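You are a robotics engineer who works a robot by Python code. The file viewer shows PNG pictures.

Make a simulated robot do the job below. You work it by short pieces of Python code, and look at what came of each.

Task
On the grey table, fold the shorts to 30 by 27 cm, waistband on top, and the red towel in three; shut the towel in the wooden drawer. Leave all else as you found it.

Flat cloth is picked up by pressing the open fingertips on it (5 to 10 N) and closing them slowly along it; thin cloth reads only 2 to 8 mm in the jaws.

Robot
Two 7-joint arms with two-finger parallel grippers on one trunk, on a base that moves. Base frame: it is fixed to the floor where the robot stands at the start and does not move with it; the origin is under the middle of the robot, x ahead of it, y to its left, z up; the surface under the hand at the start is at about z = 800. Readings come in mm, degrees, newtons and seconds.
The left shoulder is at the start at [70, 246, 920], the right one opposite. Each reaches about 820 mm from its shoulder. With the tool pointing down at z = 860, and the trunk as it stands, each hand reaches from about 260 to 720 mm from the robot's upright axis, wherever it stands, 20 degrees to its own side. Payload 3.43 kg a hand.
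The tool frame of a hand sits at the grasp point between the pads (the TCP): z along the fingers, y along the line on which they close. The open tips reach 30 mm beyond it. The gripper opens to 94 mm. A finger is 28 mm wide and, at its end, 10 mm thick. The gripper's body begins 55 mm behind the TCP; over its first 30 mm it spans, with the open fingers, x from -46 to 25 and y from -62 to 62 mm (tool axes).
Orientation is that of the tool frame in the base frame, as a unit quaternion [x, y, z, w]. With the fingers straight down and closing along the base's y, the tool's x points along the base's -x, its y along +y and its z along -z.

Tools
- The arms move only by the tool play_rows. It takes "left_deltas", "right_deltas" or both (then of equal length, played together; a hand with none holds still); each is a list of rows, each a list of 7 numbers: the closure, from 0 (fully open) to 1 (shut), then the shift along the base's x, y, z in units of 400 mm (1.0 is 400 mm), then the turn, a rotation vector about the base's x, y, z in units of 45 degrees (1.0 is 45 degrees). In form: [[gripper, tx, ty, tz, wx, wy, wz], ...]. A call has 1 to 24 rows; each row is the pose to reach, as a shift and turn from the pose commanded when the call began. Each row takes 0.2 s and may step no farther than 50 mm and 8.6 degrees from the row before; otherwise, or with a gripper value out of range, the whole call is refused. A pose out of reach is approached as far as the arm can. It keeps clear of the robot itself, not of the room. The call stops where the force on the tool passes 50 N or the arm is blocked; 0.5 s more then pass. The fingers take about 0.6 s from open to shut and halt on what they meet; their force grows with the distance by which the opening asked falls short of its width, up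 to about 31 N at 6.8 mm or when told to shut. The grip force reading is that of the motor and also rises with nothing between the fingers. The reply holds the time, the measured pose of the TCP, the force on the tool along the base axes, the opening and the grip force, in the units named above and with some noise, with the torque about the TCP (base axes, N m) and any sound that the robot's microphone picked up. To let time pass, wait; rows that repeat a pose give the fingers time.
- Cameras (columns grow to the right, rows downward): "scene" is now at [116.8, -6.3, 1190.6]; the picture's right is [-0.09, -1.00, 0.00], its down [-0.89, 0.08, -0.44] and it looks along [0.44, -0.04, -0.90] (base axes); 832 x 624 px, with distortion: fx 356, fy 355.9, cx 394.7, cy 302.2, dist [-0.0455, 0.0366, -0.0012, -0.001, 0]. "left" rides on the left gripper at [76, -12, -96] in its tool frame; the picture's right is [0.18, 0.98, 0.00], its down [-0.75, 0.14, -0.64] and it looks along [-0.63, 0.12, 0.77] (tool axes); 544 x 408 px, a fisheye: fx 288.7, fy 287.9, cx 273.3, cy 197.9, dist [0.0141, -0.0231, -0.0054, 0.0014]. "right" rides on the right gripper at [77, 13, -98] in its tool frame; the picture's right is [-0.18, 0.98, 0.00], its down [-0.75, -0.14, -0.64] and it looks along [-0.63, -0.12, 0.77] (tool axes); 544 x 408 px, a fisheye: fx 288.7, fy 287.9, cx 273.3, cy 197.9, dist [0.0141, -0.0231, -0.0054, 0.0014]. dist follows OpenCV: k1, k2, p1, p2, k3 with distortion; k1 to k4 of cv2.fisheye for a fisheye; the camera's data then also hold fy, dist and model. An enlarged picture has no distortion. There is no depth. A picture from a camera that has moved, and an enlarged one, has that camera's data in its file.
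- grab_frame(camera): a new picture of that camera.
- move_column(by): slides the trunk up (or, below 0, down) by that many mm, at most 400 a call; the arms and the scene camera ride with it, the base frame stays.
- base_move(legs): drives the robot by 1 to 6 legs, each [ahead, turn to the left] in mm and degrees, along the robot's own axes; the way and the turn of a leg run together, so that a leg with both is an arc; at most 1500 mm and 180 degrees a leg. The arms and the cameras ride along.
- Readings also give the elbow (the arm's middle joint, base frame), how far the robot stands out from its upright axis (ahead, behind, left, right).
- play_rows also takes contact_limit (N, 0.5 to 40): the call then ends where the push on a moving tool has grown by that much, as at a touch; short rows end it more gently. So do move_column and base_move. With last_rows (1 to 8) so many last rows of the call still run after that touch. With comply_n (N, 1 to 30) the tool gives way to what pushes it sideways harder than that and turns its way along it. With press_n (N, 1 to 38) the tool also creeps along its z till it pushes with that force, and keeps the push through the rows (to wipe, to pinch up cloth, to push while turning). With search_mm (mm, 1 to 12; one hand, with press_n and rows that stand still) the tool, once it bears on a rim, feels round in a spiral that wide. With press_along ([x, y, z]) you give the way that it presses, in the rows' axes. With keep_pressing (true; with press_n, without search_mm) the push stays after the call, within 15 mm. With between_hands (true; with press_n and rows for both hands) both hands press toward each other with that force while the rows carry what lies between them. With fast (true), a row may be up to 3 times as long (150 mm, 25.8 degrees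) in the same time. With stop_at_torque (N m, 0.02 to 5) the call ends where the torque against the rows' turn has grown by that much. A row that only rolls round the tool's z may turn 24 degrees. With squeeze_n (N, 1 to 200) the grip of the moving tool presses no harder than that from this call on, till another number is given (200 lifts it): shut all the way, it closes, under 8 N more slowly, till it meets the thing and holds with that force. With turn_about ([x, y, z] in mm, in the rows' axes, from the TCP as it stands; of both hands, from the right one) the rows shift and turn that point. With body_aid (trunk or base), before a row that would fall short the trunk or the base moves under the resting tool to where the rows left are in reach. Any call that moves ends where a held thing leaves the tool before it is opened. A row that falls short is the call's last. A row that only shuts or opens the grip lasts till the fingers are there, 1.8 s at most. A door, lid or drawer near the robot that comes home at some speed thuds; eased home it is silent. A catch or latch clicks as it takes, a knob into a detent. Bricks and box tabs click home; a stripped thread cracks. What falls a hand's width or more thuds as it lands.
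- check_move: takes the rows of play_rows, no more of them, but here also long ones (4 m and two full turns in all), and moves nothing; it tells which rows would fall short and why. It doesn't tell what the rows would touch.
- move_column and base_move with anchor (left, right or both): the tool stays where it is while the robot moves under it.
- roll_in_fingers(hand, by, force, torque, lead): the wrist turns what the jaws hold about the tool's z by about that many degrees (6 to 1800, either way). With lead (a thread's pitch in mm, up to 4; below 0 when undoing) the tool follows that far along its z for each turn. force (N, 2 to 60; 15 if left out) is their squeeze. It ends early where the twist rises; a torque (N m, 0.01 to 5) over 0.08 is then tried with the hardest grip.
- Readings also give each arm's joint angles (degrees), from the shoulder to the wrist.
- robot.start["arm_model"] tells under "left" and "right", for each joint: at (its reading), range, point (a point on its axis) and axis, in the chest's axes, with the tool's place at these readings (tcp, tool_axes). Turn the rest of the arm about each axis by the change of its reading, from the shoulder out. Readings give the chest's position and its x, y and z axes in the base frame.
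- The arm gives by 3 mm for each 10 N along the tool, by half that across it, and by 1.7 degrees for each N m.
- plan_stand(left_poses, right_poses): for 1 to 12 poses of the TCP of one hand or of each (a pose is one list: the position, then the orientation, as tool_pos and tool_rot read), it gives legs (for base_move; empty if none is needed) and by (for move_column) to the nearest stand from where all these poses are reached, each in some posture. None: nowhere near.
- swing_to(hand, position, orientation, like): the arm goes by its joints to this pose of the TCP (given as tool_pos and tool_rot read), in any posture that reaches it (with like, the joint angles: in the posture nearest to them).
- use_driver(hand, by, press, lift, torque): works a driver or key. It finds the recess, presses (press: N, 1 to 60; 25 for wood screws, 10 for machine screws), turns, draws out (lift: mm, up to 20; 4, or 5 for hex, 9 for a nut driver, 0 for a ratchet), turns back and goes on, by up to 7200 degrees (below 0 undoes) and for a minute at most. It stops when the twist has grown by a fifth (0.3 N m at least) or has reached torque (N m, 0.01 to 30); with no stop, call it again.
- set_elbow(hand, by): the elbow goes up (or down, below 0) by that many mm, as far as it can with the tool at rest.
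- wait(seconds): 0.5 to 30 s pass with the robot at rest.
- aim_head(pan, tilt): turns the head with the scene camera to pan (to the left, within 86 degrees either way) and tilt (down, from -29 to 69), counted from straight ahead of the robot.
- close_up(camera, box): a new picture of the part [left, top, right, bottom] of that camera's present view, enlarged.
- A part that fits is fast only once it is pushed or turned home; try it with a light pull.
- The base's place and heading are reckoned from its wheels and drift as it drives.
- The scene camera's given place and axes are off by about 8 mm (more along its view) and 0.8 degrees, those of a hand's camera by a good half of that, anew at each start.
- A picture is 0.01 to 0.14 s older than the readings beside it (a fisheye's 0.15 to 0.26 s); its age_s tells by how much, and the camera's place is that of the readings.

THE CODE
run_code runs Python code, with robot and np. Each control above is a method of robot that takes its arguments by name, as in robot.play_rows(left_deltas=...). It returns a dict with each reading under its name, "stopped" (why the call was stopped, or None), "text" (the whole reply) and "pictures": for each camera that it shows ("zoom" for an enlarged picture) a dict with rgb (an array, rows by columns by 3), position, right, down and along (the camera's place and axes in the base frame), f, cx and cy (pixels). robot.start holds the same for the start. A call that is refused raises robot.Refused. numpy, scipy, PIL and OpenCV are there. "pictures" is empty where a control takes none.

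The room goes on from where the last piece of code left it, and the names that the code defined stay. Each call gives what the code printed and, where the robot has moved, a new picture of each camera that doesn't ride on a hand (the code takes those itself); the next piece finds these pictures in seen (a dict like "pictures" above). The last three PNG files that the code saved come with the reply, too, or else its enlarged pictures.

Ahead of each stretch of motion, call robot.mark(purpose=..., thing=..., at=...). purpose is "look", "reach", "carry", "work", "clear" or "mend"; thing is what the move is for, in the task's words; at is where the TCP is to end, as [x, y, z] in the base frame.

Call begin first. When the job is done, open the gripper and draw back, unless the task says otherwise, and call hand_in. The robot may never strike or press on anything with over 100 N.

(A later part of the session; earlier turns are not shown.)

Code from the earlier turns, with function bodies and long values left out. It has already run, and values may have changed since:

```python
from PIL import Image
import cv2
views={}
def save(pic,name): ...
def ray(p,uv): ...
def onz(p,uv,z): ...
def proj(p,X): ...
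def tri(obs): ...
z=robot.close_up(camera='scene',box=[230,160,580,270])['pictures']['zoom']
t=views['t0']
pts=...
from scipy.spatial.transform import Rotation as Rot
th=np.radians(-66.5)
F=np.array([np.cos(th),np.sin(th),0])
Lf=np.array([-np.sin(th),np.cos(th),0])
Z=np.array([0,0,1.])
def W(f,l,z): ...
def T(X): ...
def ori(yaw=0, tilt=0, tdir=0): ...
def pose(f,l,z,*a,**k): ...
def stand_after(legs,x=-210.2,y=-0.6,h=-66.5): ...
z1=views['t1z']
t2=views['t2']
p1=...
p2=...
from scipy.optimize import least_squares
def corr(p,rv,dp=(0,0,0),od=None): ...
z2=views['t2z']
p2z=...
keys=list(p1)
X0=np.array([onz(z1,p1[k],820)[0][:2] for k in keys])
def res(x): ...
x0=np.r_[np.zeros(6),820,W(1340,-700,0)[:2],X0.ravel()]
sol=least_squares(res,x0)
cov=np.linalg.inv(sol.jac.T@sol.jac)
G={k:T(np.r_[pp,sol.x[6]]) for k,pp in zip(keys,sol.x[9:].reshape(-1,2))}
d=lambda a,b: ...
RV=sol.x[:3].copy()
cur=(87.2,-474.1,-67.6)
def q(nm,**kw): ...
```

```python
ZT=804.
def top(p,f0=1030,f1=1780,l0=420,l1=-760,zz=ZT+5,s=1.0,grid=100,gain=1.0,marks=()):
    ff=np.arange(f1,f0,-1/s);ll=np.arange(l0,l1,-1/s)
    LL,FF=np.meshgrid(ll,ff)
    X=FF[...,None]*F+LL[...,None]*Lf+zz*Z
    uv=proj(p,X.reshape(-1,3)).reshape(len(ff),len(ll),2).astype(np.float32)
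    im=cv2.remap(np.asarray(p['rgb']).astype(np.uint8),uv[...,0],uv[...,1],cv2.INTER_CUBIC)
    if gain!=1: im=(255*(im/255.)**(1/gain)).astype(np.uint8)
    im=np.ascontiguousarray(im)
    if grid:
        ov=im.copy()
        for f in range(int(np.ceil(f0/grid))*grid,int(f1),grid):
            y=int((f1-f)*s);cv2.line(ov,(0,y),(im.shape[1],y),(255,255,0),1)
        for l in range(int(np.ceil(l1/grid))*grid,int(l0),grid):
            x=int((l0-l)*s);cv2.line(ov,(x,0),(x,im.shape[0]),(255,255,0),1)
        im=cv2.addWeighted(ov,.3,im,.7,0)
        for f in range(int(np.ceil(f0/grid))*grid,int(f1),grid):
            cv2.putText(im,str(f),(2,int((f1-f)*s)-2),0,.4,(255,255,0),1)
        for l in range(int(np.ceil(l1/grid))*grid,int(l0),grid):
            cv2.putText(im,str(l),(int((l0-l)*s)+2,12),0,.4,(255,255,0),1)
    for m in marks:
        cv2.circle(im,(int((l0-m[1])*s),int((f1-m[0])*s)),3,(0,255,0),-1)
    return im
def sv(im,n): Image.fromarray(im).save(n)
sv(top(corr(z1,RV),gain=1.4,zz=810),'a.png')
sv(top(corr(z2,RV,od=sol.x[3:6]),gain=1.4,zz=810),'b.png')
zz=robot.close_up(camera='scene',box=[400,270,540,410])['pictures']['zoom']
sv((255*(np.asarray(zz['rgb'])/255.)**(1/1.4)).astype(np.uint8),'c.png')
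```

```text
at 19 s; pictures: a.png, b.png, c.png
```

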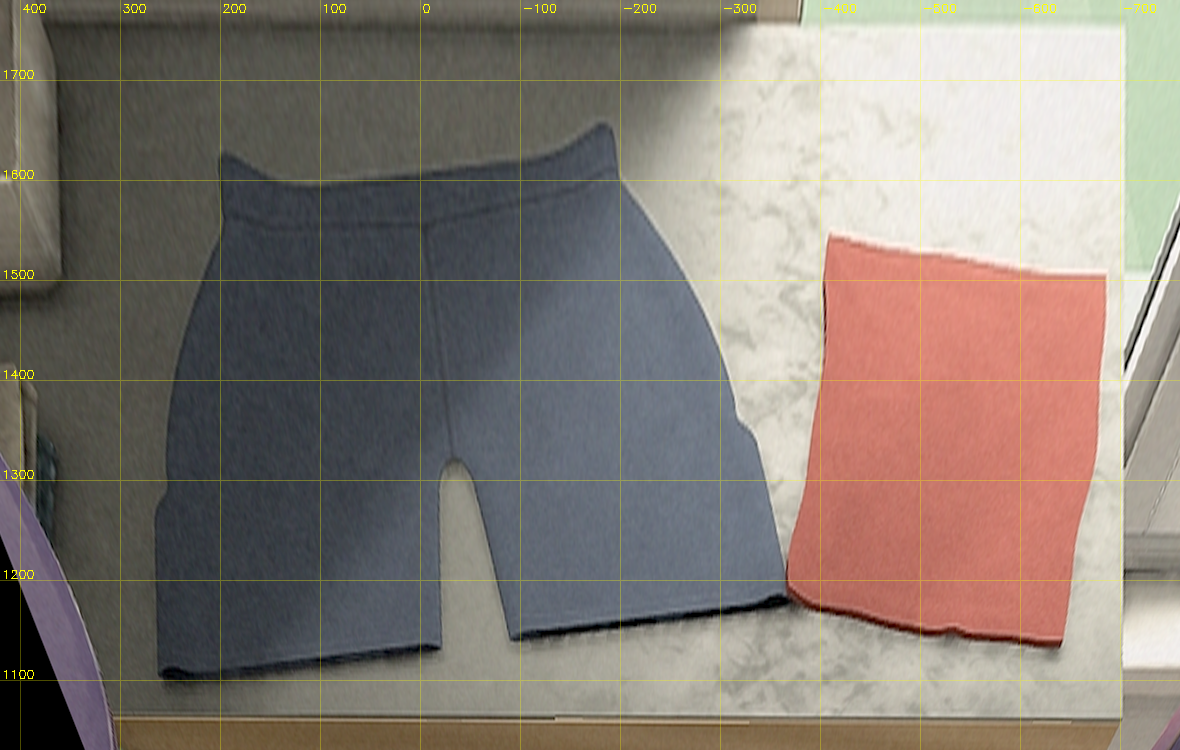

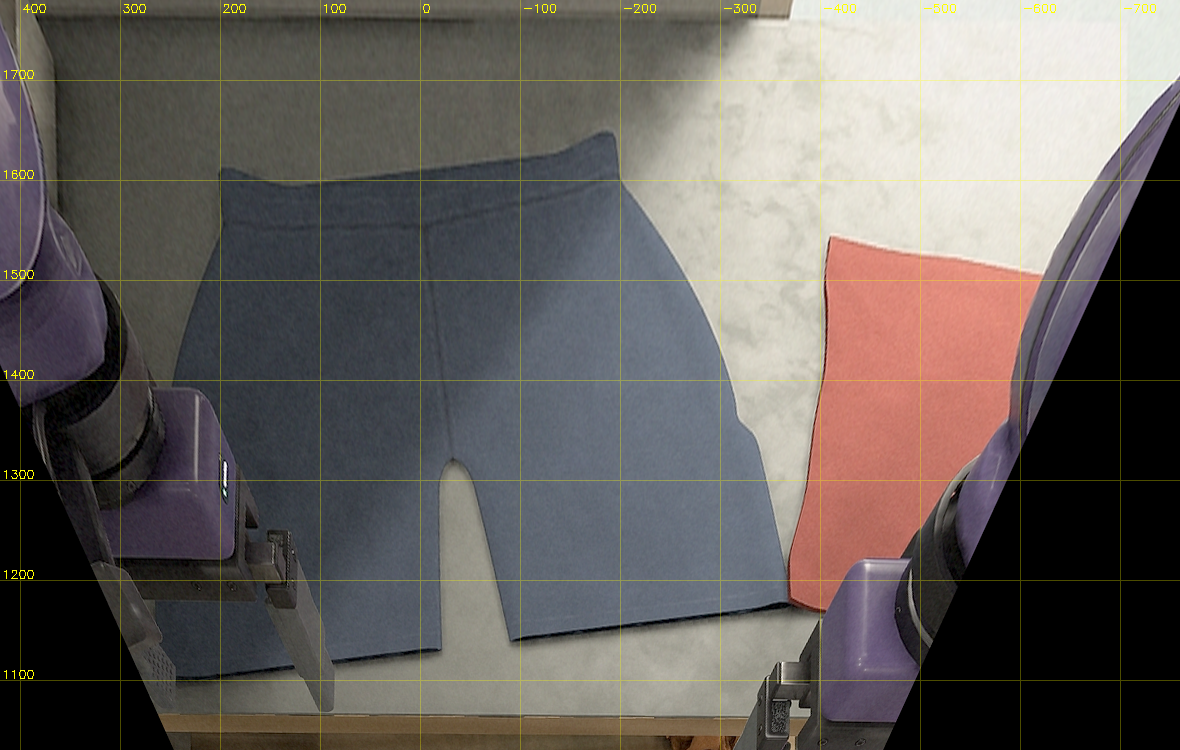

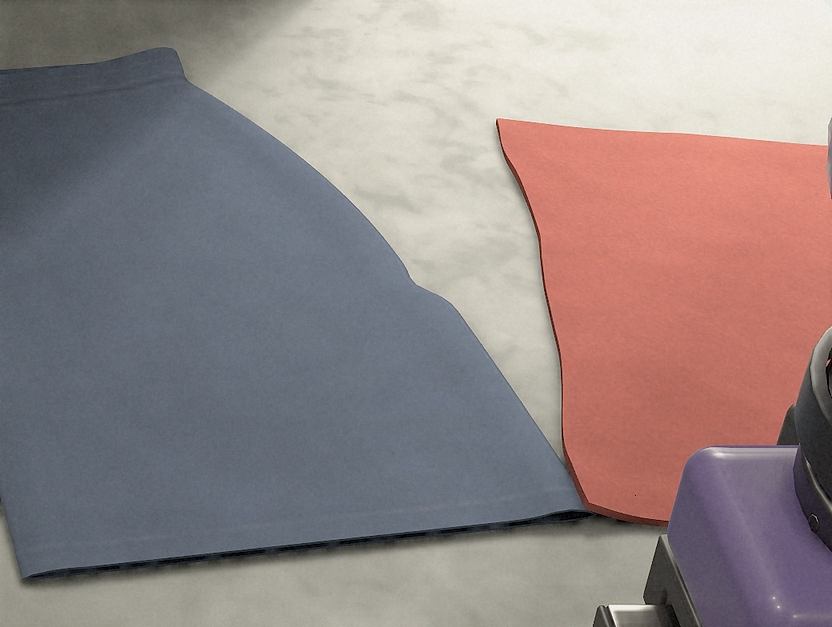

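```python
from scipy.spatial.transform import Slerp
from scipy.interpolate import PchipInterpolator
S={}
def upd(r):
    if 'left_tool_pos' in r: S.update({k:v for k,v in r.items() if k not in('pictures','text')})
    return r
upd(robot.wait(seconds=0.5))
print(S.keys())
def curp(h): return np.array(S[h+'_tool_pos'],float),Rot.from_quat(S[h+'_tool_rot'])
def base():
    x,y,h=S['robot x, y, heading']; p=T([x,y,0]); return p[0],p[1],h-np.degrees(th)
def row(h,P,R,g,P0=None,R0=None):
    if P0 is None: P0,R0=curp(h)
    return [float(g)]+list((np.asarray(P)-P0)/400)+list((R*R0.inv()).as_rotvec()/np.radians(45))
def emu(P,R,st,dz=0):
    # pose as seen from stand st=(f,l,h), put into the present stand
    b=base();Rz=Rot.from_euler('z',b[2]-st[2],degrees=True)
    return Rz.apply(np.asarray(P)-W(st[0],st[1],0))+W(b[0],b[1],0)-[0,0,dz],Rz*R
AX=np.radians(6.8);C0=np.array([1320,-34.])
def AB(a,b,z): 
    return W(C0[0]+a*np.cos(AX)-b*np.sin(AX),C0[1]+a*np.sin(AX)+b*np.cos(AX),z)
def toAB(f,l):
    d=np.array([f,l])-C0; return d@[np.cos(AX),np.sin(AX)],d@[-np.sin(AX),np.cos(AX)]
def O(yaw=0,pitch=0,roll=0):
    # pitch>0: fingers lean ahead; roll>0: fingers lean to the left (in the yawed frame)
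    return Rot.from_euler('z',np.degrees(th)+yaw,degrees=True)*Rot.from_euler('x',roll,degrees=True)*Rot.from_euler('y',-pitch,degrees=True)*Rot.from_quat([0,1,0,0])
def tcp(tip,R): return np.asarray(tip)-30*R.apply([0,0,1])
print(O(0,15,0).apply([0,0,1])@F,O(0,0,15).apply([0,0,1])@Lf)
print(toAB(1225,-320),toAB(1598,-165))
def chk(seq,dz=0):
    # seq: list of (stand,(tipL,RL),(tipR,RR))
    L=[];Rr=[]
    for st,l,r_ in seq:
        L.append(row('left',*emu(tcp(*l),l[1],st,dz),0.5)); Rr.append(row('right',*emu(tcp(*r_),r_[1],st,dz),0.5))
    return robot.check_move(left_deltas=L,right_deltas=Rr)['text']
for st in [(905,-120,-3),(890,-110,-5),(920,-120,0)]:
  st2=(st[0],st[1],35)
  seq=[(st,(AB(260,-163,860),O(7,14)),(AB(-130,-275,860),O(9))),
     (st,(AB(260,-163,808),O(7,14)),(AB(-130,-275,808),O(9))),
     (st,(AB(260,-100,910),O(7,14)),(AB(-130,-190,950),O(9))),
     (st,(AB(260,0,940),O(7,10,-10)),(AB(-130,-60,990),O(9))),
     (st,(AB(260,100,900),O(7,5,-20)),(AB(-130,40,960),O(9))),
     (st,(AB(260,170,825),O(7,0,-25)),(AB(-130,100,920),O(9,0,5))),
     (st,(AB(200,300,980),O(7,0,-15)),(AB(-130,100,920),O(9,0,5))),
     (st2,(W(st[0]+250,st[1]+480,1000),O(42,0,-15)),(AB(-130,100,920),O(9,0,5))),
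     (st2,(W(st[0]+250,st[1]+480,1000),O(42,0,-15)),(AB(-130,280,825),O(5,0,-25)))]
  print(st,chk(seq))
```

```text
dict_keys(['stopped', 't', 'left_tool_pos', 'left_tool_rot', 'left_contact_force', 'left_mean force', 'left_moment', 'left_opening', 'left_gripper_force', 'left_joint angles', 'left_elbow', 'right_tool_pos', 'right_tool_rot', 'right_contact_force', 'right_mean force', 'right_moment', 'right_opening', 'right_gripper_force', 'right_joint angles', 'right_elbow', 'trunk travel left (down, up)', 'robot x, y, heading', 'stands out', 'chest position', 'chest axes', 'head pan, tilt'])
0.2588190451025208 0.2588190451025208
(np.float64(-128.19525820578028), np.float64(-272.73975832935196)) (np.float64(260.53349140546567), np.float64(-162.9947847511636))
(905, -120, -3) right hand would fall short: row 9 (row 9: the arm would meet the other arm; short by 44.0 mm and 6.0 degrees; no clear posture reaches the last pose from here; it does with the base 200.0 mm ahead and 0.0 to the left; it does with the tool turned by [-4.0, -30.0, 0.0] degrees about the base axes; with body_aid the robot looks for a place from which the rows are in reach)
(890, -110, -5) left hand would fall short: row 1, 2 (row 1: the arm is stretched; short by 12.0 mm and 1.0 degrees; another posture of the arm reaches the last pose; with body_aid the robot looks for a place from which the rows are in reach)
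right hand would fall short: row 9 (row 9: the arm would meet the other arm; short by 41.0 mm and 6.0 degrees; no clear posture reaches the last pose from here; it does with the base 100.0 mm ahead and 0.0 to the left; it does with the tool turned by [-11.0, -9.0, 4.0] degrees about the base axes; with body_aid the robot looks for a place from which the rows are in reach)
(920, -120, 0) right hand would fall short: row 1, 2, 3, 9 (row 1: joint 4 at its end (1 is at the shoulder); short by 32.0 mm and 1.0 degrees; no clear posture reaches the last pose from here; it does with the base 100.0 mm ahead and 0.0 to the left; it does with the tool turned by [-4.0, -30.0, 0.0] degrees about the base axes; with body_aid the robot looks for a place from which the rows are in reach)
at 20 s; pictures: scene
```

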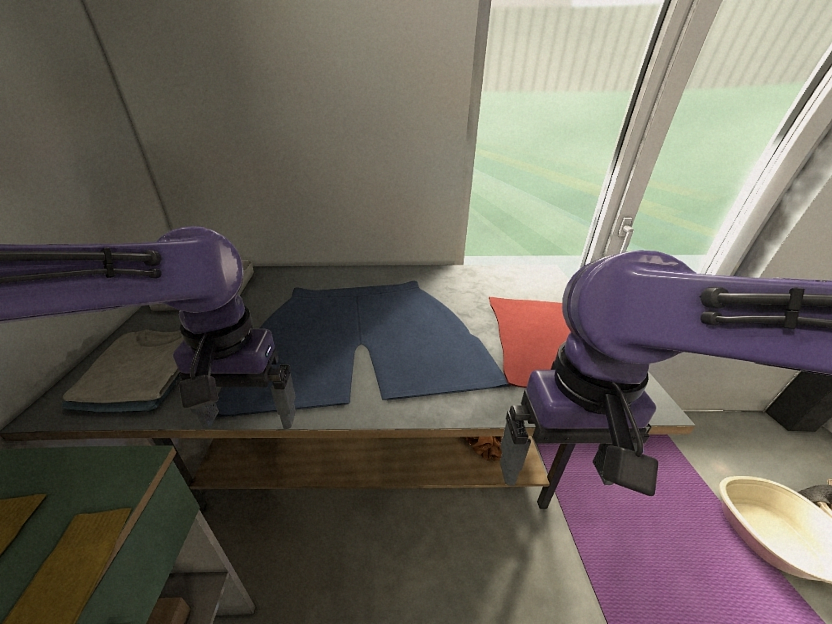

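```python
def RB(st,x,y,z):
    h=np.radians(st[2]); return W(st[0]+x*np.cos(h)-y*np.sin(h),st[1]+x*np.sin(h)+y*np.cos(h),z)
for st,h2 in [((905,-110,-8),25),((895,-110,-8),25),((915,-110,-8),25),((905,-110,-8),18),((905,-130,-8),25)]:
  st2=(st[0],st[1],h2)
  seq=[(st,(AB(260,-160,860),O(7,14)),(AB(-130,-270,860),O(9))),
     (st,(AB(260,-160,800),O(7,14)),(AB(-130,-270,800),O(9))),
     (st,(AB(260,-132,800),O(7,14)),(AB(-130,-242,800),O(9))),
     (st,(AB(260,-80,890),O(7,14)),(AB(-130,-170,920),O(9))),
     (st,(AB(260,0,915),O(7,10,-10)),(AB(-130,-60,960),O(9))),
     (st,(AB(260,80,880),O(7,5,-20)),(AB(-125,20,930),O(9))),
     (st,(AB(260,130,825),O(7,0,-30)),(AB(-120,60,900),O(9,0,0))),
     (st,(AB(260,200,920),O(7,0,-25)),(AB(-120,60,900),O(9,0,0))),
     (st,(RB(st,520,430,1000),O(st[2])),(AB(-120,60,900),O(9,0,0))),
     (st2,(RB(st2,520,430,1000),O(st2[2])),(AB(-120,60,900),O(9,0,0))),
     (st2,(RB(st2,520,430,1000),O(st2[2])),(AB(-130,240,825),O(5,0,-30))),
     (st2,(RB(st2,520,430,1000),O(st2[2])),(AB(-130,290,900),O(5,0,-20)))]
  print(st,h2,chk(seq))
```

```text
(905, -110, -8) 25 right hand would fall short: row 11, 12 (row 11: joint 2 at its end (1 is at the shoulder); short by 30.0 mm and 4.0 degrees; no clear posture reaches the last pose from here; with body_aid the robot looks for a place from which the rows are in reach)
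(895, -110, -8) 25 right hand would fall short: row 11, 12 (row 11: joint 2 at its end (1 is at the shoulder); short by 29.0 mm and 4.0 degrees; no clear posture reaches the last pose from here; with body_aid the robot looks for a place from which the rows are in reach)
(915, -110, -8) 25 right hand would fall short: row 11, 12 (row 11: the arm would meet the robot's body; short by 42.0 mm and 6.0 degrees; no clear posture reaches the last pose from here; with body_aid the robot looks for a place from which the rows are in reach)
(905, -110, -8) 18 right hand would fall short: row 11, 12 (row 11: joint 2 at its end (1 is at the shoulder); short by 61.0 mm and 9.0 degrees; no clear posture reaches the last pose from here; with body_aid the robot looks for a place from which the rows are in reach)
(905, -130, -8) 25 right hand would fall short: row 11, 12 (row 11: joint 2 at its end (1 is at the shoulder); short by 53.0 mm and 8.0 degrees; no clear posture reaches the last pose from here; with body_aid the robot looks for a place from which the rows are in reach)
at 20 s; pictures: scene
```

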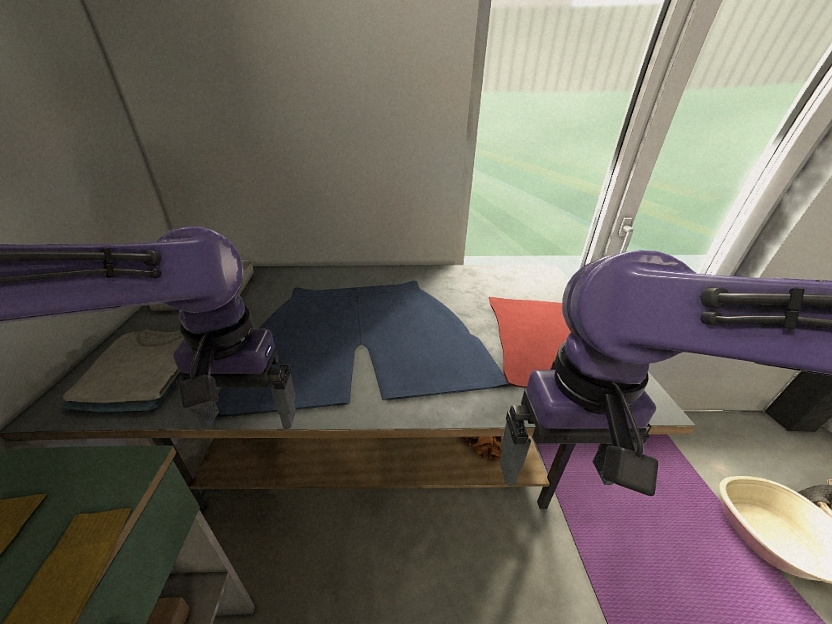

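```python
for st,h2 in [((900,-105,-8),38),((900,-105,-8),45),((890,-105,-10),40)]:
  st2=(st[0],st[1],h2)
  seq=[(st,(AB(260,-160,860),O(7,14)),(AB(-130,-270,860),O(9))),
     (st,(AB(260,-160,800),O(7,14)),(AB(-130,-270,800),O(9))),
     (st,(AB(260,-132,800),O(7,14)),(AB(-130,-242,800),O(9))),
     (st,(AB(260,-80,890),O(7,14)),(AB(-130,-170,920),O(9))),
     (st,(AB(260,0,915),O(7,10,-10)),(AB(-130,-60,960),O(9))),
     (st,(AB(260,80,880),O(7,5,-20)),(AB(-125,20,930),O(9))),
     (st,(AB(260,130,825),O(7,0,-30)),(AB(-120,60,900),O(9,0,0))),
     (st,(AB(260,200,920),O(7,0,-25)),(AB(-120,60,900),O(9,0,0))),
     (st,(RB(st,520,430,1000),O(st[2])),(AB(-120,60,900),O(9,0,0))),
     (st2,(RB(st2,520,430,1000),O(st2[2])),(AB(-120,60,900),O(9,0,0))),
     (st2,(RB(st2,520,430,1000),O(st2[2])),(AB(-130,240,825),O(5,0,-30))),
     (st2,(RB(st2,520,430,1000),O(st2[2])),(AB(-130,290,900),O(5,0,-20)))]
  print(st,h2,chk(seq))
print(base())
```

```text
(900, -105, -8) 38 every row is in reach
(900, -105, -8) 45 every row is in reach
(890, -105, -10) 40 every row is in reach
(np.float64(469.4175191619377), np.float64(-109.13112619162243), np.float64(-1.0999999999999943))
at 20 s; pictures: scene
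```

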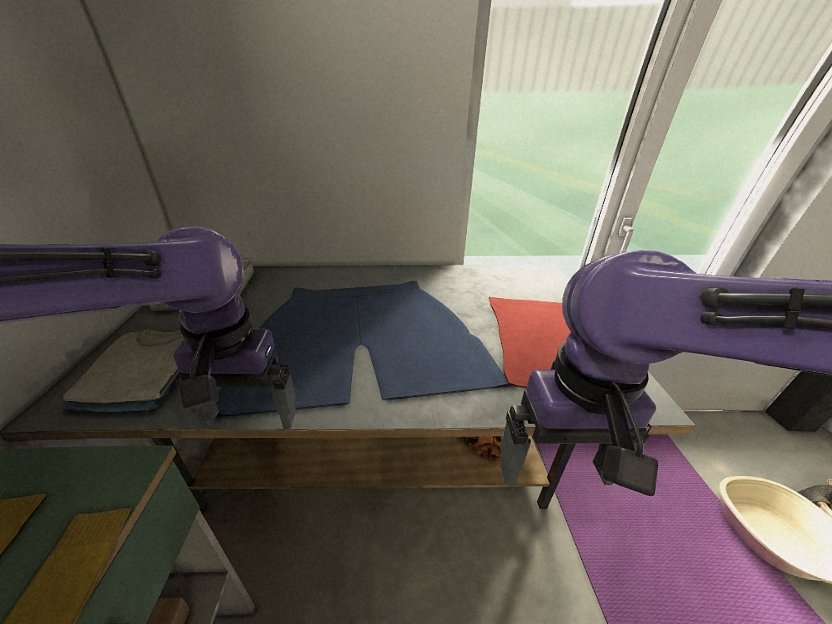

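```python
legs=[[216,6.5],[216,-13.4]]
print(stand_after(legs,*S['robot x, y, heading']))
robot.mark(purpose="reach", thing="shorts", at=list(RB((900,-105,-8),468,190,1024)))
r=upd(robot.base_move(legs=legs)); print(r['stopped'],base())
r=upd(robot.aim_head(pan=8,tilt=55))
def grab(c='scene'): return robot.grab_frame(camera=c)['pictures'][c]
views['u0']=grab(); views['u0L']=grab('left'); views['u0R']=grab('right')
sv(top(corr(views['u0'],RV),gain=1.4,zz=810),'a.png')
sv(np.hstack([top(views['u0L'],gain=1.4,zz=810,l0=350,l1=-250),top(views['u0R'],gain=1.4,zz=810,l0=-50,l1=-700)]),'b.png')
print(r['text'])
```

```text
(array([ 900.6, -105.9]), np.float64(-8.0))
None (np.float64(898.9333546919008), np.float64(-105.38986584280788), np.float64(-7.299999999999997))
t: 24.2
left_tool_pos: [573.8, -1265.2, 1024.4]
left_tool_rot: [0.602, 0.799, 0.001, -0.001]
left_contact_force: [-0.9, -0.3, 0.0]
left_moment: [0.06, -0.13, 0.01]
left_opening: 94.0
left_gripper_force: 0.1
left_joint angles: [155.5, 29.7, 33.0, 105.2, -14.5, -85.7, 63.0]
left_elbow: [679.0, -957.0, 1295.0]
right_tool_pos: [197.5, -1287.1, 1038.6]
right_tool_rot: [0.602, 0.799, 0.001, 0.001]
right_contact_force: [-0.1, -0.6, 0.0]
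right_moment: [0.07, -0.01, 0.0]
right_opening: 94.0
right_gripper_force: 0.0
right_joint angles: [165.0, 38.6, 37.2, 121.2, -14.8, -89.4, 75.1]
right_elbow: [-92.0, -1129.0, 1293.0]
trunk travel left (down, up): [-650.0, 190.0]
robot x, y, heading: [261.7, -866.3, -73.8]
stands out: [530.0, 270.0, 450.0, 490.0]
chest position: [262.8, -867.2, 1069.5]
chest axes: [[0.2742, -0.9617, 0.0], [0.9617, 0.2742, 0.0], [0.0, 0.0, 1.0]]
head pan, tilt: [8.0, 54.9]
at 24 s; pictures: scene, a.png, b.png
```

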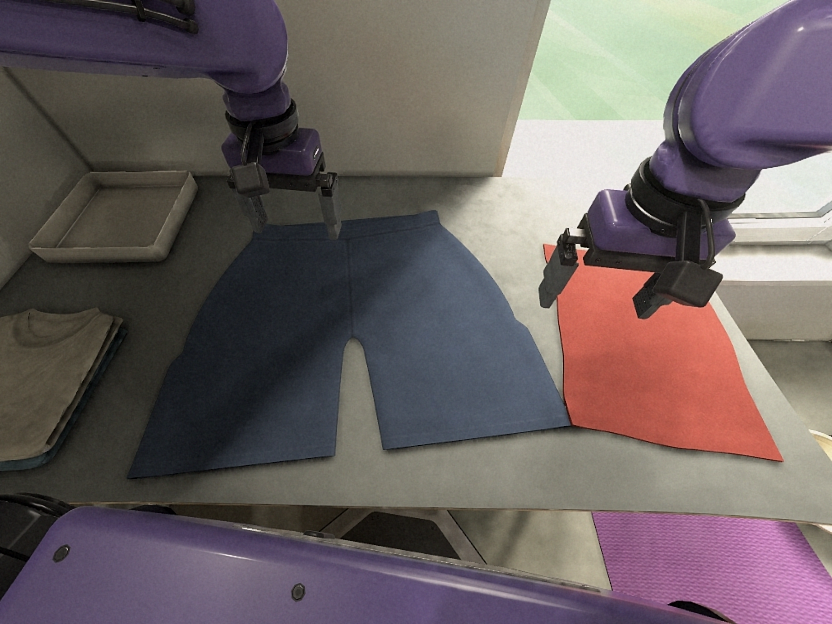

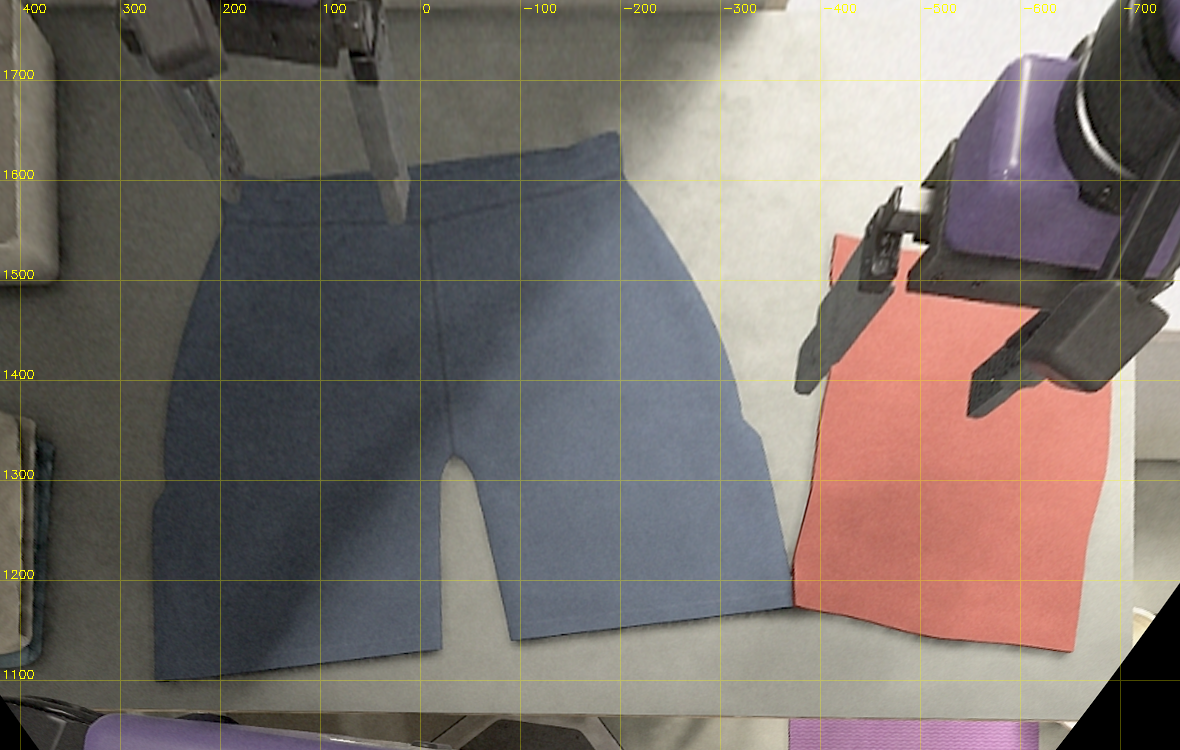

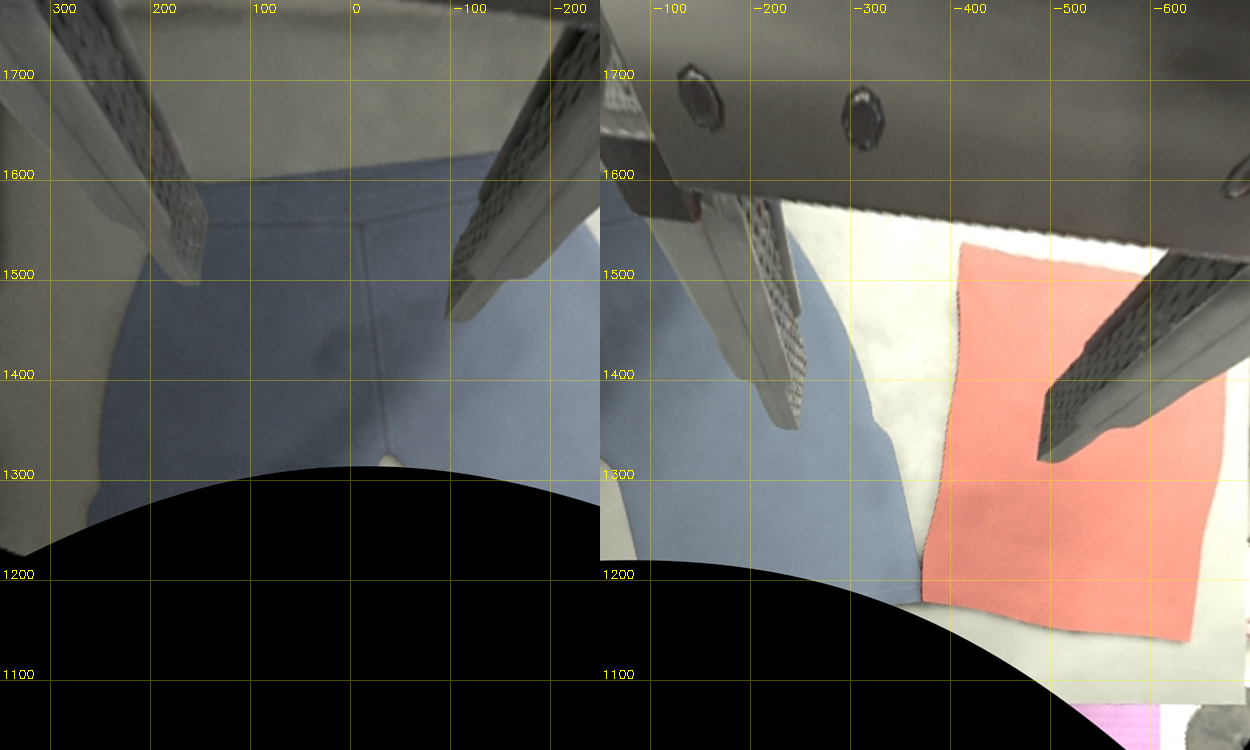

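```python
def tipof(h):
    P,R=curp(h); return P+30*R.apply([0,0,1])
def gof(mm): return float(np.clip(1-mm/94.,0,1))
GR={'left':94.,'right':94.}
def dense(h,wps,N=400):
    # wps: list of (tip,R,opening mm); equal time between way points
    P0,R0=curp(h)
    tips=np.array([tipof(h)]+[np.asarray(w[0],float) for w in wps])
    Rs=Rot.concatenate([R0]+[w[1] for w in wps]); gs=np.array([GR[h]]+[w[2] for w in wps],float)
    k=np.arange(len(tips)); u=np.linspace(0,k[-1],N)
    tp=PchipInterpolator(k,tips)(u) if len(k)>2 else tips[0]+(tips[1]-tips[0])*u[:,None]
    R=Slerp(k,Rs)(u); g=np.interp(u,k,gs)
    return tp-30*R.apply([0,0,1]),R,g
def mkrows(left=None,right=None,step=42,ang=7.5,nmin=1,ease=True):
    D={h:dense(h,w) for h,w in (('left',left),('right',right)) if w is not None}
    c=0
    for P,R,g in D.values():
        c=np.maximum(c,np.maximum(np.linalg.norm(np.diff(P,axis=0),axis=1)/step,np.degrees((R[1:]*R[:-1].inv()).magnitude())/ang))
    s=np.r_[0,np.cumsum(c+1e-6)]
    n=max(nmin,int(np.ceil(s[-1])))
    if ease and n>=3:
        w=np.r_[0.6,np.ones(n-1),0.45]; 
    else: w=np.ones(n)
    ss=np.cumsum(w)/w.sum()*s[-1]
    idx=np.clip(np.searchsorted(s,ss-1e-9),0,len(s)-1); idx[-1]=len(s)-1
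    return {h+'_deltas':[row(h,P[i],R[i],gof(g[i])) for i in idx] for h,(P,R,g) in D.items()}
def status():
    for h in ('left','right'):
        print(h,'tip',T(tipof(h)),'open',S[h+'_opening'],'gf',S[h+'_gripper_force'],'F',T(S[h+'_contact_force']),'j',S[h+'_joint angles'],'elb',T(S[h+'_elbow']))
    print('base',np.array(base()),'chest z',S['chest position'][2],'t',S['t'])
def play(rows,check=True,**kw):
    if check:
        c=robot.check_move(**rows)['text']
        if 'every row is in reach' not in c:
            print('NOT MOVED:',c); raise RuntimeError(c)
    r=upd(robot.play_rows(**rows,**kw))
    for h in ('left','right'):
        if h+'_deltas' in rows: GR[h]=94*(1-rows[h+'_deltas'][-1][0])
    ex=[l for l in r['text'].split('\n') if not any(l.startswith(k) for k in ('t:','left_','right_','trunk travel','robot x','stands out','chest ','head pan'))]
    print('rows',len(next(iter(rows.values()))),'stopped',r['stopped'],ex)
    return r
def go(left=None,right=None,step=42,ang=7.5,nmin=1,ease=True,check=True,**kw):
    return play(mkrows(left,right,step,ang,nmin,ease),check,**kw)
OL=O(7,14);OR=O(10)
robot.mark(purpose="reach", thing="shorts", at=list(tcp(AB(260,-160,808),OL)))
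go(left=[(AB(200,-90,930),O(3,10),70),(AB(260,-160,850),OL,60)],right=[(AB(-105,-285,930),O(4),70),(AB(-130,-272,845),OR,60)])
status()
views['g1L']=grab('left');views['g1R']=grab('right')
def fingers(h,op=None,tip=None,R=None):
    if tip is None: tip=tipof(h);R=curp(h)[1]
    op=S[h+'_opening'] if op is None else op
    return [T(tip+R.apply([sx*14,sy*(op/2+d),0])) for sx in(-1,1) for sy in(-1,1) for d in (0,10)]
sv(np.hstack([top(views['g1L'],gain=1.4,zz=810,f0=1500,f1=1700,l0=-70,l1=-270,s=3,grid=20,marks=fingers('left')),top(views['g1R'],gain=1.2,zz=810,f0=1130,f1=1330,l0=-220,l1=-420,s=3,grid=20,marks=fingers('right'))]),'a.png')
sv(np.hstack([views['g1L']['rgb'],views['g1R']['rgb']]),'b.png')
```

```text
rows 9 stopped None ["left joints allow a turn about the tool's z of: [250.0, -110.0]", "right joints allow a turn about the tool's z of: [190.0, -260.0]"]
left tip [1596.3 -162.5  849.4] open 59.6 gf 0.1 F [-0.   0.2 -1.2] j [104.2, -13.2, 31.9, 30.3, -16.3, -79.0, 68.2] elb [1264.9   12.6 1113. ]
right tip [1222.8 -319.3  844.8] open 59.9 gf 0.0 F [-0.3 -0.2  1.2] j [139.6, 46.4, 40.2, 136.6, -52.5, -72.6, 73.8] elb [1065.7 -573.5 1217. ]
base [ 898.8 -105.4   -7.3] chest z 1068.8 t 26.8
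at 27 s; pictures: scene, a.png, b.png
```

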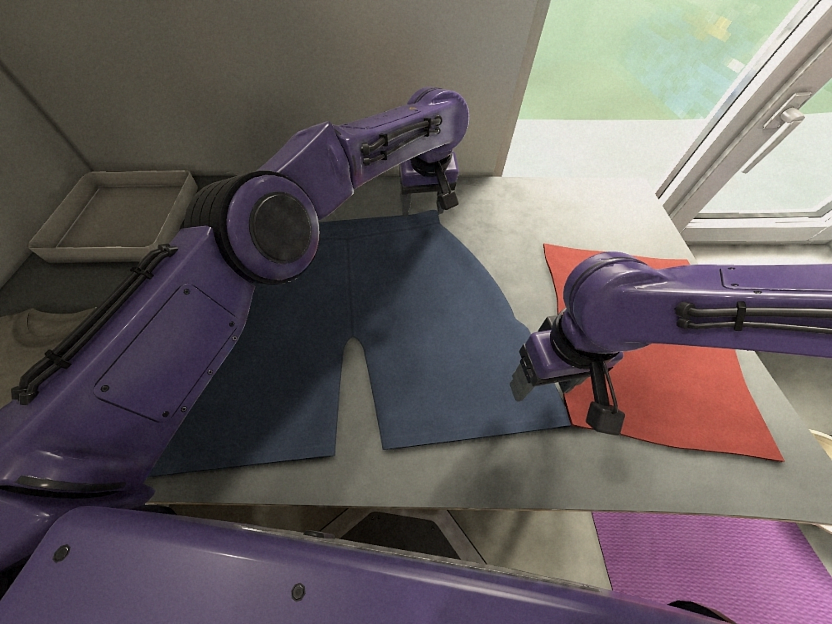

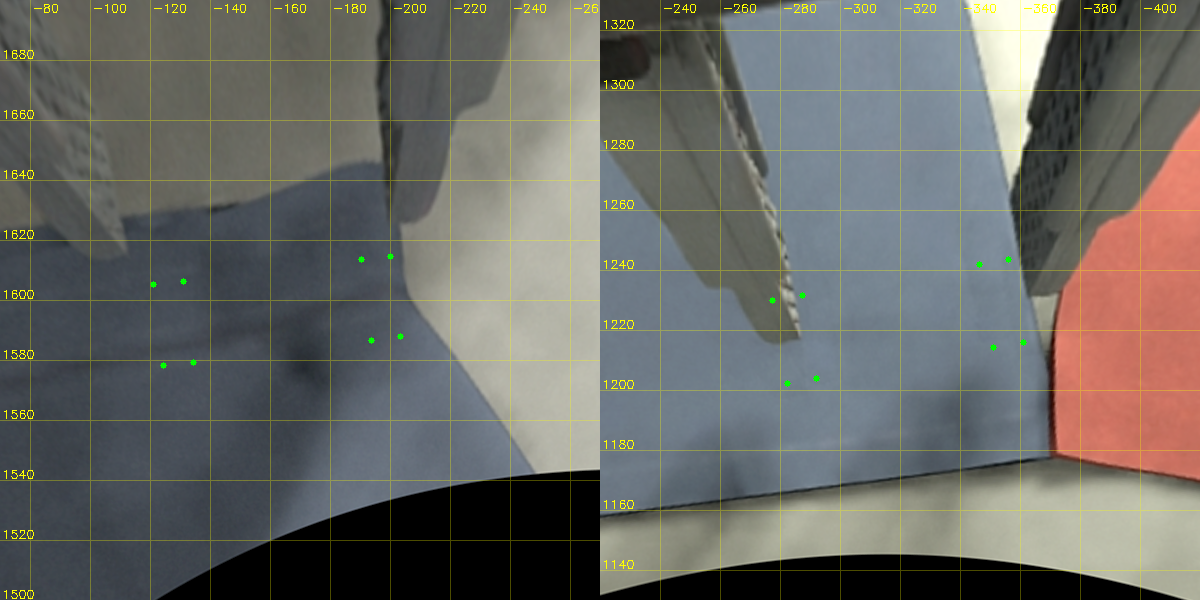

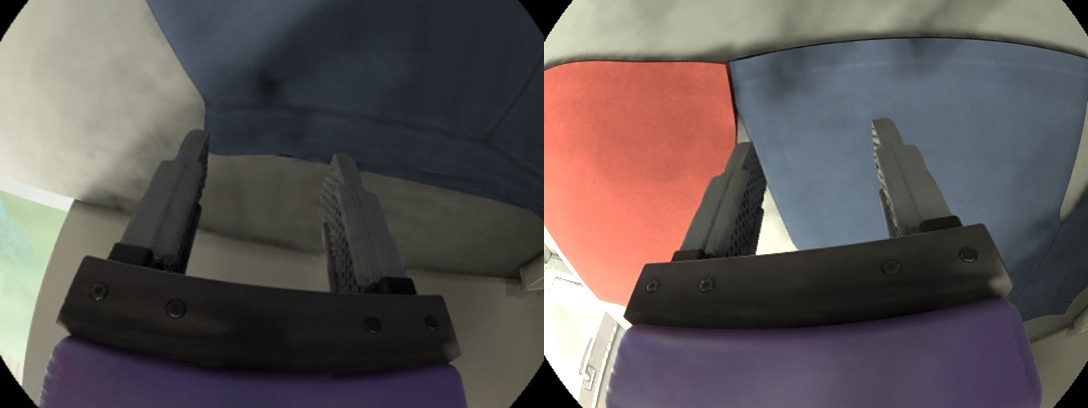

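```python
go(left=[(AB(264,-165,822),OL,60)],right=[(AB(-130,-274,820),OR,60)],step=20)
hold=lambda g,n: [[gof(g),0,0,0,0,0,0]]*n
r=play(dict(left_deltas=hold(60,8),right_deltas=hold(60,8)),check=False,press_n=7,press_along=[0,0,-1],keep_pressing=True)
status(); print(S.get('left_mean force'),S.get('right_mean force'))
def hands(n='b.png',gl=1.4,gr=1.15):
    a=grab('left');b=grab('right');views['L']=a;views['R']=b
    g=lambda p,k:(255*(np.asarray(p['rgb'])/255.)**(1/k)).astype(np.uint8)
    sv(cv2.resize(np.hstack([g(a,gl),g(b,gr)]),None,fx=1.3,fy=1.3,interpolation=cv2.INTER_CUBIC),n)
hands()
```

```text
rows 2 stopped None ["left joints allow a turn about the tool's z of: [240.0, -100.0]", "right joints allow a turn about the tool's z of: [190.0, -260.0]"]
rows 8 stopped None ['left hand out of reach, approached as far as the arm can: row 6 (row 6: the arm is stretched; short by 0.0 mm and 0.0 degrees)', "left joints allow a turn about the tool's z of: [90.0, -110.0]", "right joints allow a turn about the tool's z of: [190.0, -260.0]"]
left tip [1601.3 -165.3  805.9] open 59.6 gf 0.0 F [ 0.1 -0.5  0.1] j [94.2, -16.5, 30.2, 18.3, -16.7, -79.6, 65.7] elb [1260.8   -1.9 1063. ]
right tip [1223.5 -321.8  813.5] open 59.9 gf 0.1 F [ 0.5 -0.2  1.5] j [135.5, 44.9, 37.7, 136.4, -60.3, -67.5, 74.8] elb [1079.  -570.6 1207.9]
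base [ 898.8 -105.3   -7.3] chest z 1068.8 t 29.4
[0.24, -0.23, -0.51] [-0.12, -0.69, 1.19]
at 29 s; pictures: scene, b.png
```

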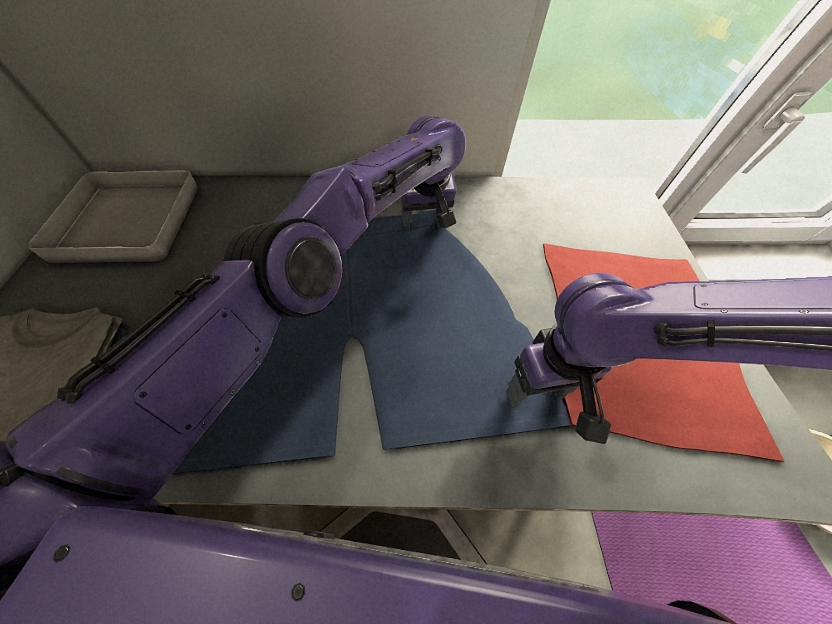

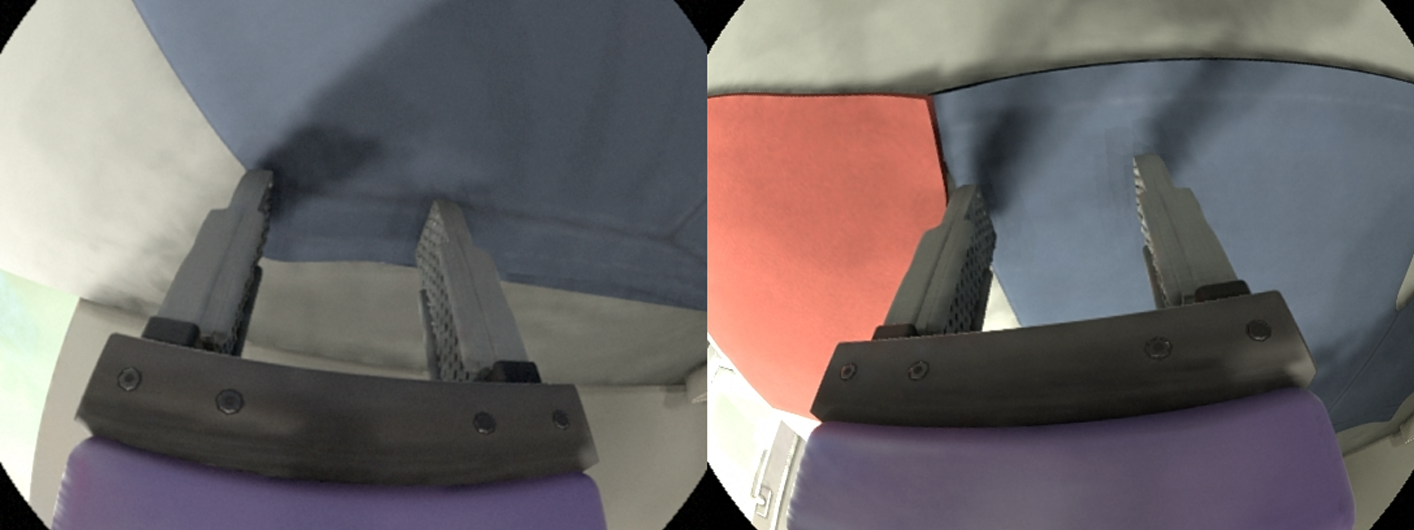

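```python
OL=O(7,18.5)
go(left=[(AB(262,-165,806),OL,60)],right=[(AB(-130,-274,808),OR,60)],step=20)
r=play(dict(left_deltas=hold(60,8),right_deltas=hold(60,8)),check=False,press_n=7,press_along=[0,0,-1],keep_pressing=True)
status(); print(S.get('left_mean force'),S.get('right_mean force'))
hands()
```

```text
rows 1 stopped None ["left joints allow a turn about the tool's z of: [250.0, -110.0]", "right joints allow a turn about the tool's z of: [190.0, -260.0]"]
rows 8 stopped None ["left joints allow a turn about the tool's z of: [250.0, -110.0]", "right joints allow a turn about the tool's z of: [190.0, -260.0]"]
left tip [1600.7 -167.4  806.3] open 59.6 gf 0.0 F [1.4 1.  6.6] j [101.7, -15.1, 26.7, 33.3, -21.2, -68.1, 68.9] elb [1263.1    5.8 1099. ]
right tip [1222.7 -321.   802.4] open 59.9 gf 0.1 F [-0.5 -1.3  5.9] j [133.5, 43.8, 37.2, 135.6, -62.0, -66.0, 74.4] elb [1086.9 -567.5 1204. ]
base [ 898.8 -105.4   -7.3] chest z 1068.8 t 32.3
[1.52, -0.7, 5.62] [-0.34, -0.67, 2.52]
at 32 s; pictures: scene, b.png
```

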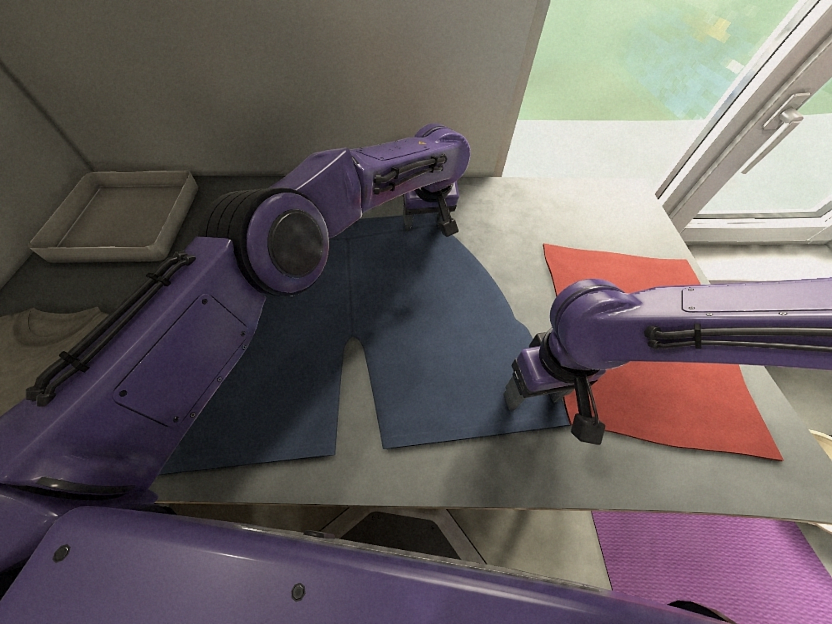

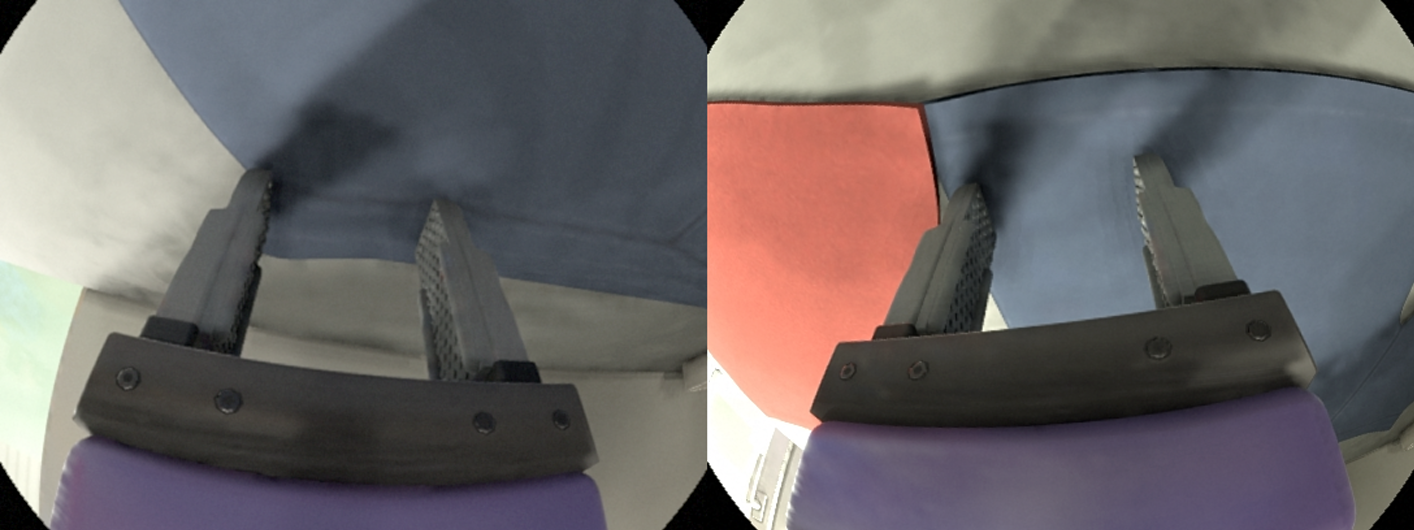

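```python
Bd=AB(0,1,0)-AB(0,0,0);Ad=AB(1,0,0)-AB(0,0,0)
def pinchrows(op,shift,n=12,pre=1,post=2):
    rows=[[gof(op),0,0,0,0,0,0]]*pre
    for i in range(1,n+1):
        rows.append([gof(op*(1-i/n))]+list(np.asarray(shift)*i/n/400)+[0,0,0])
    return rows+[rows[-1]]*post
robot.mark(purpose="work", thing="shorts", at=list(curp('left')[0]+Bd*25))
r=play(dict(left_deltas=pinchrows(60,Bd*25),right_deltas=pinchrows(60,Bd*25)),check=False,press_n=7,press_along=[0,0,-1])
status(); hands()
```

```text
rows 15 stopped None ["left joints allow a turn about the tool's z of: [250.0, -110.0]", "right joints allow a turn about the tool's z of: [180.0, -260.0]"]
left tip [1596.  -146.3  806.3] open 6.3 gf 11.5 F [-1.1 -3.8  5.9] j [107.3, -11.4, 25.8, 44.4, -22.3, -62.3, 68.5] elb [1266.6   23.9 1127. ]
right tip [1220.  -298.   803.7] open 7.0 gf 11.5 F [ 1.3 -3.8  8.8] j [132.6, 38.5, 40.0, 135.4, -61.0, -64.0, 78.0] elb [1104.6 -546.8 1214. ]
base [ 898.8 -105.3   -7.3] chest z 1068.8 t 35.4
at 35 s; pictures: scene, b.png
```

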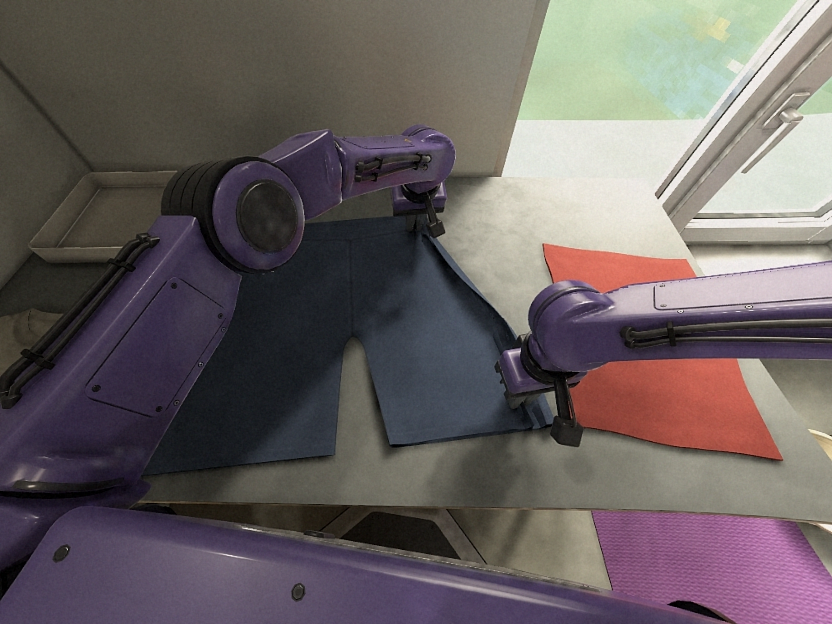

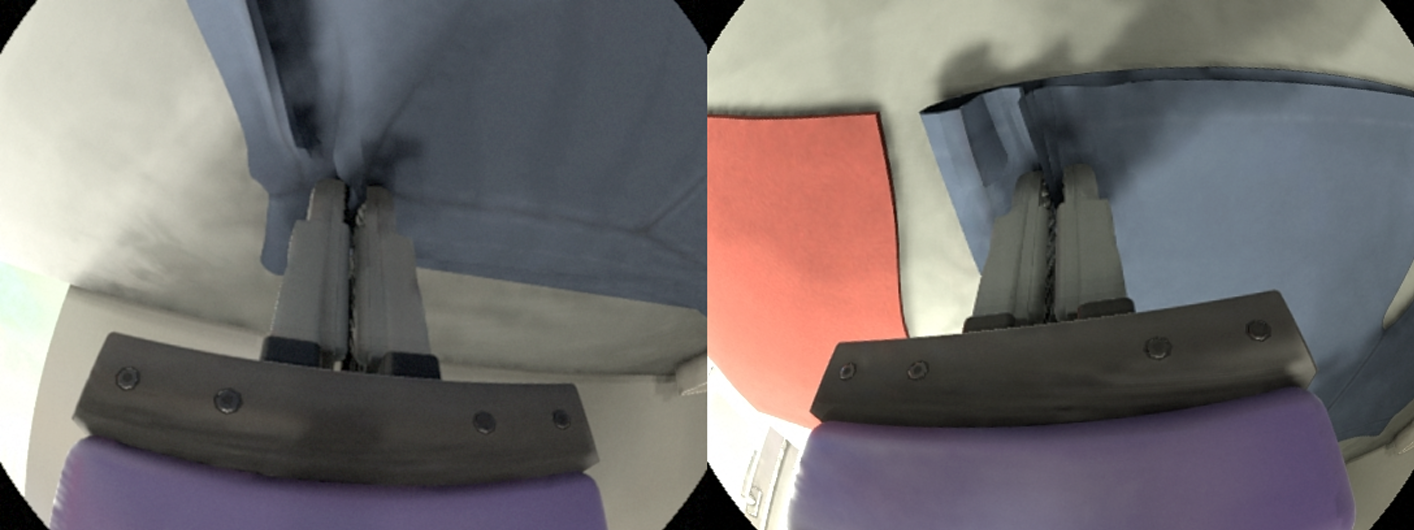

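```python
ZT=800.
robot.mark(purpose="work", thing="shorts", at=list(AB(260,0,955)))
go(left=[(AB(260,-118,865),O(7,17),0),(AB(260,-65,912),O(7,14,-4),0),(AB(260,0,930),O(7,11,-10),0)],
   right=[(AB(-130,-205,895),O(10),0),(AB(-130,-130,965),O(9),0),(AB(-128,-50,990),O(8),0)],step=28)
status(); hands()
```

```text
rows 12 stopped None ["left joints allow a turn about the tool's z of: [250.0, -150.0]", "right joints allow a turn about the tool's z of: [100.0, -340.0]"]
left tip [1579.7    0.3  925. ] open 3.0 gf 31.5 F [-0.4  0.5 -1. ] j [129.1, 18.0, 30.5, 70.0, -16.9, -66.0, 54.3] elb [1243.4  173.6 1226. ]
right tip [1198.9  -96.9  987.9] open 2.6 gf 31.3 F [ 1.  -0.7  0.2] j [148.3, 9.4, 70.1, 113.2, -12.7, -80.5, 88.9] elb [1093.5 -399.2 1311. ]
base [ 898.8 -105.4   -7.3] chest z 1069.2 t 38.3
at 38 s; pictures: scene, b.png
```

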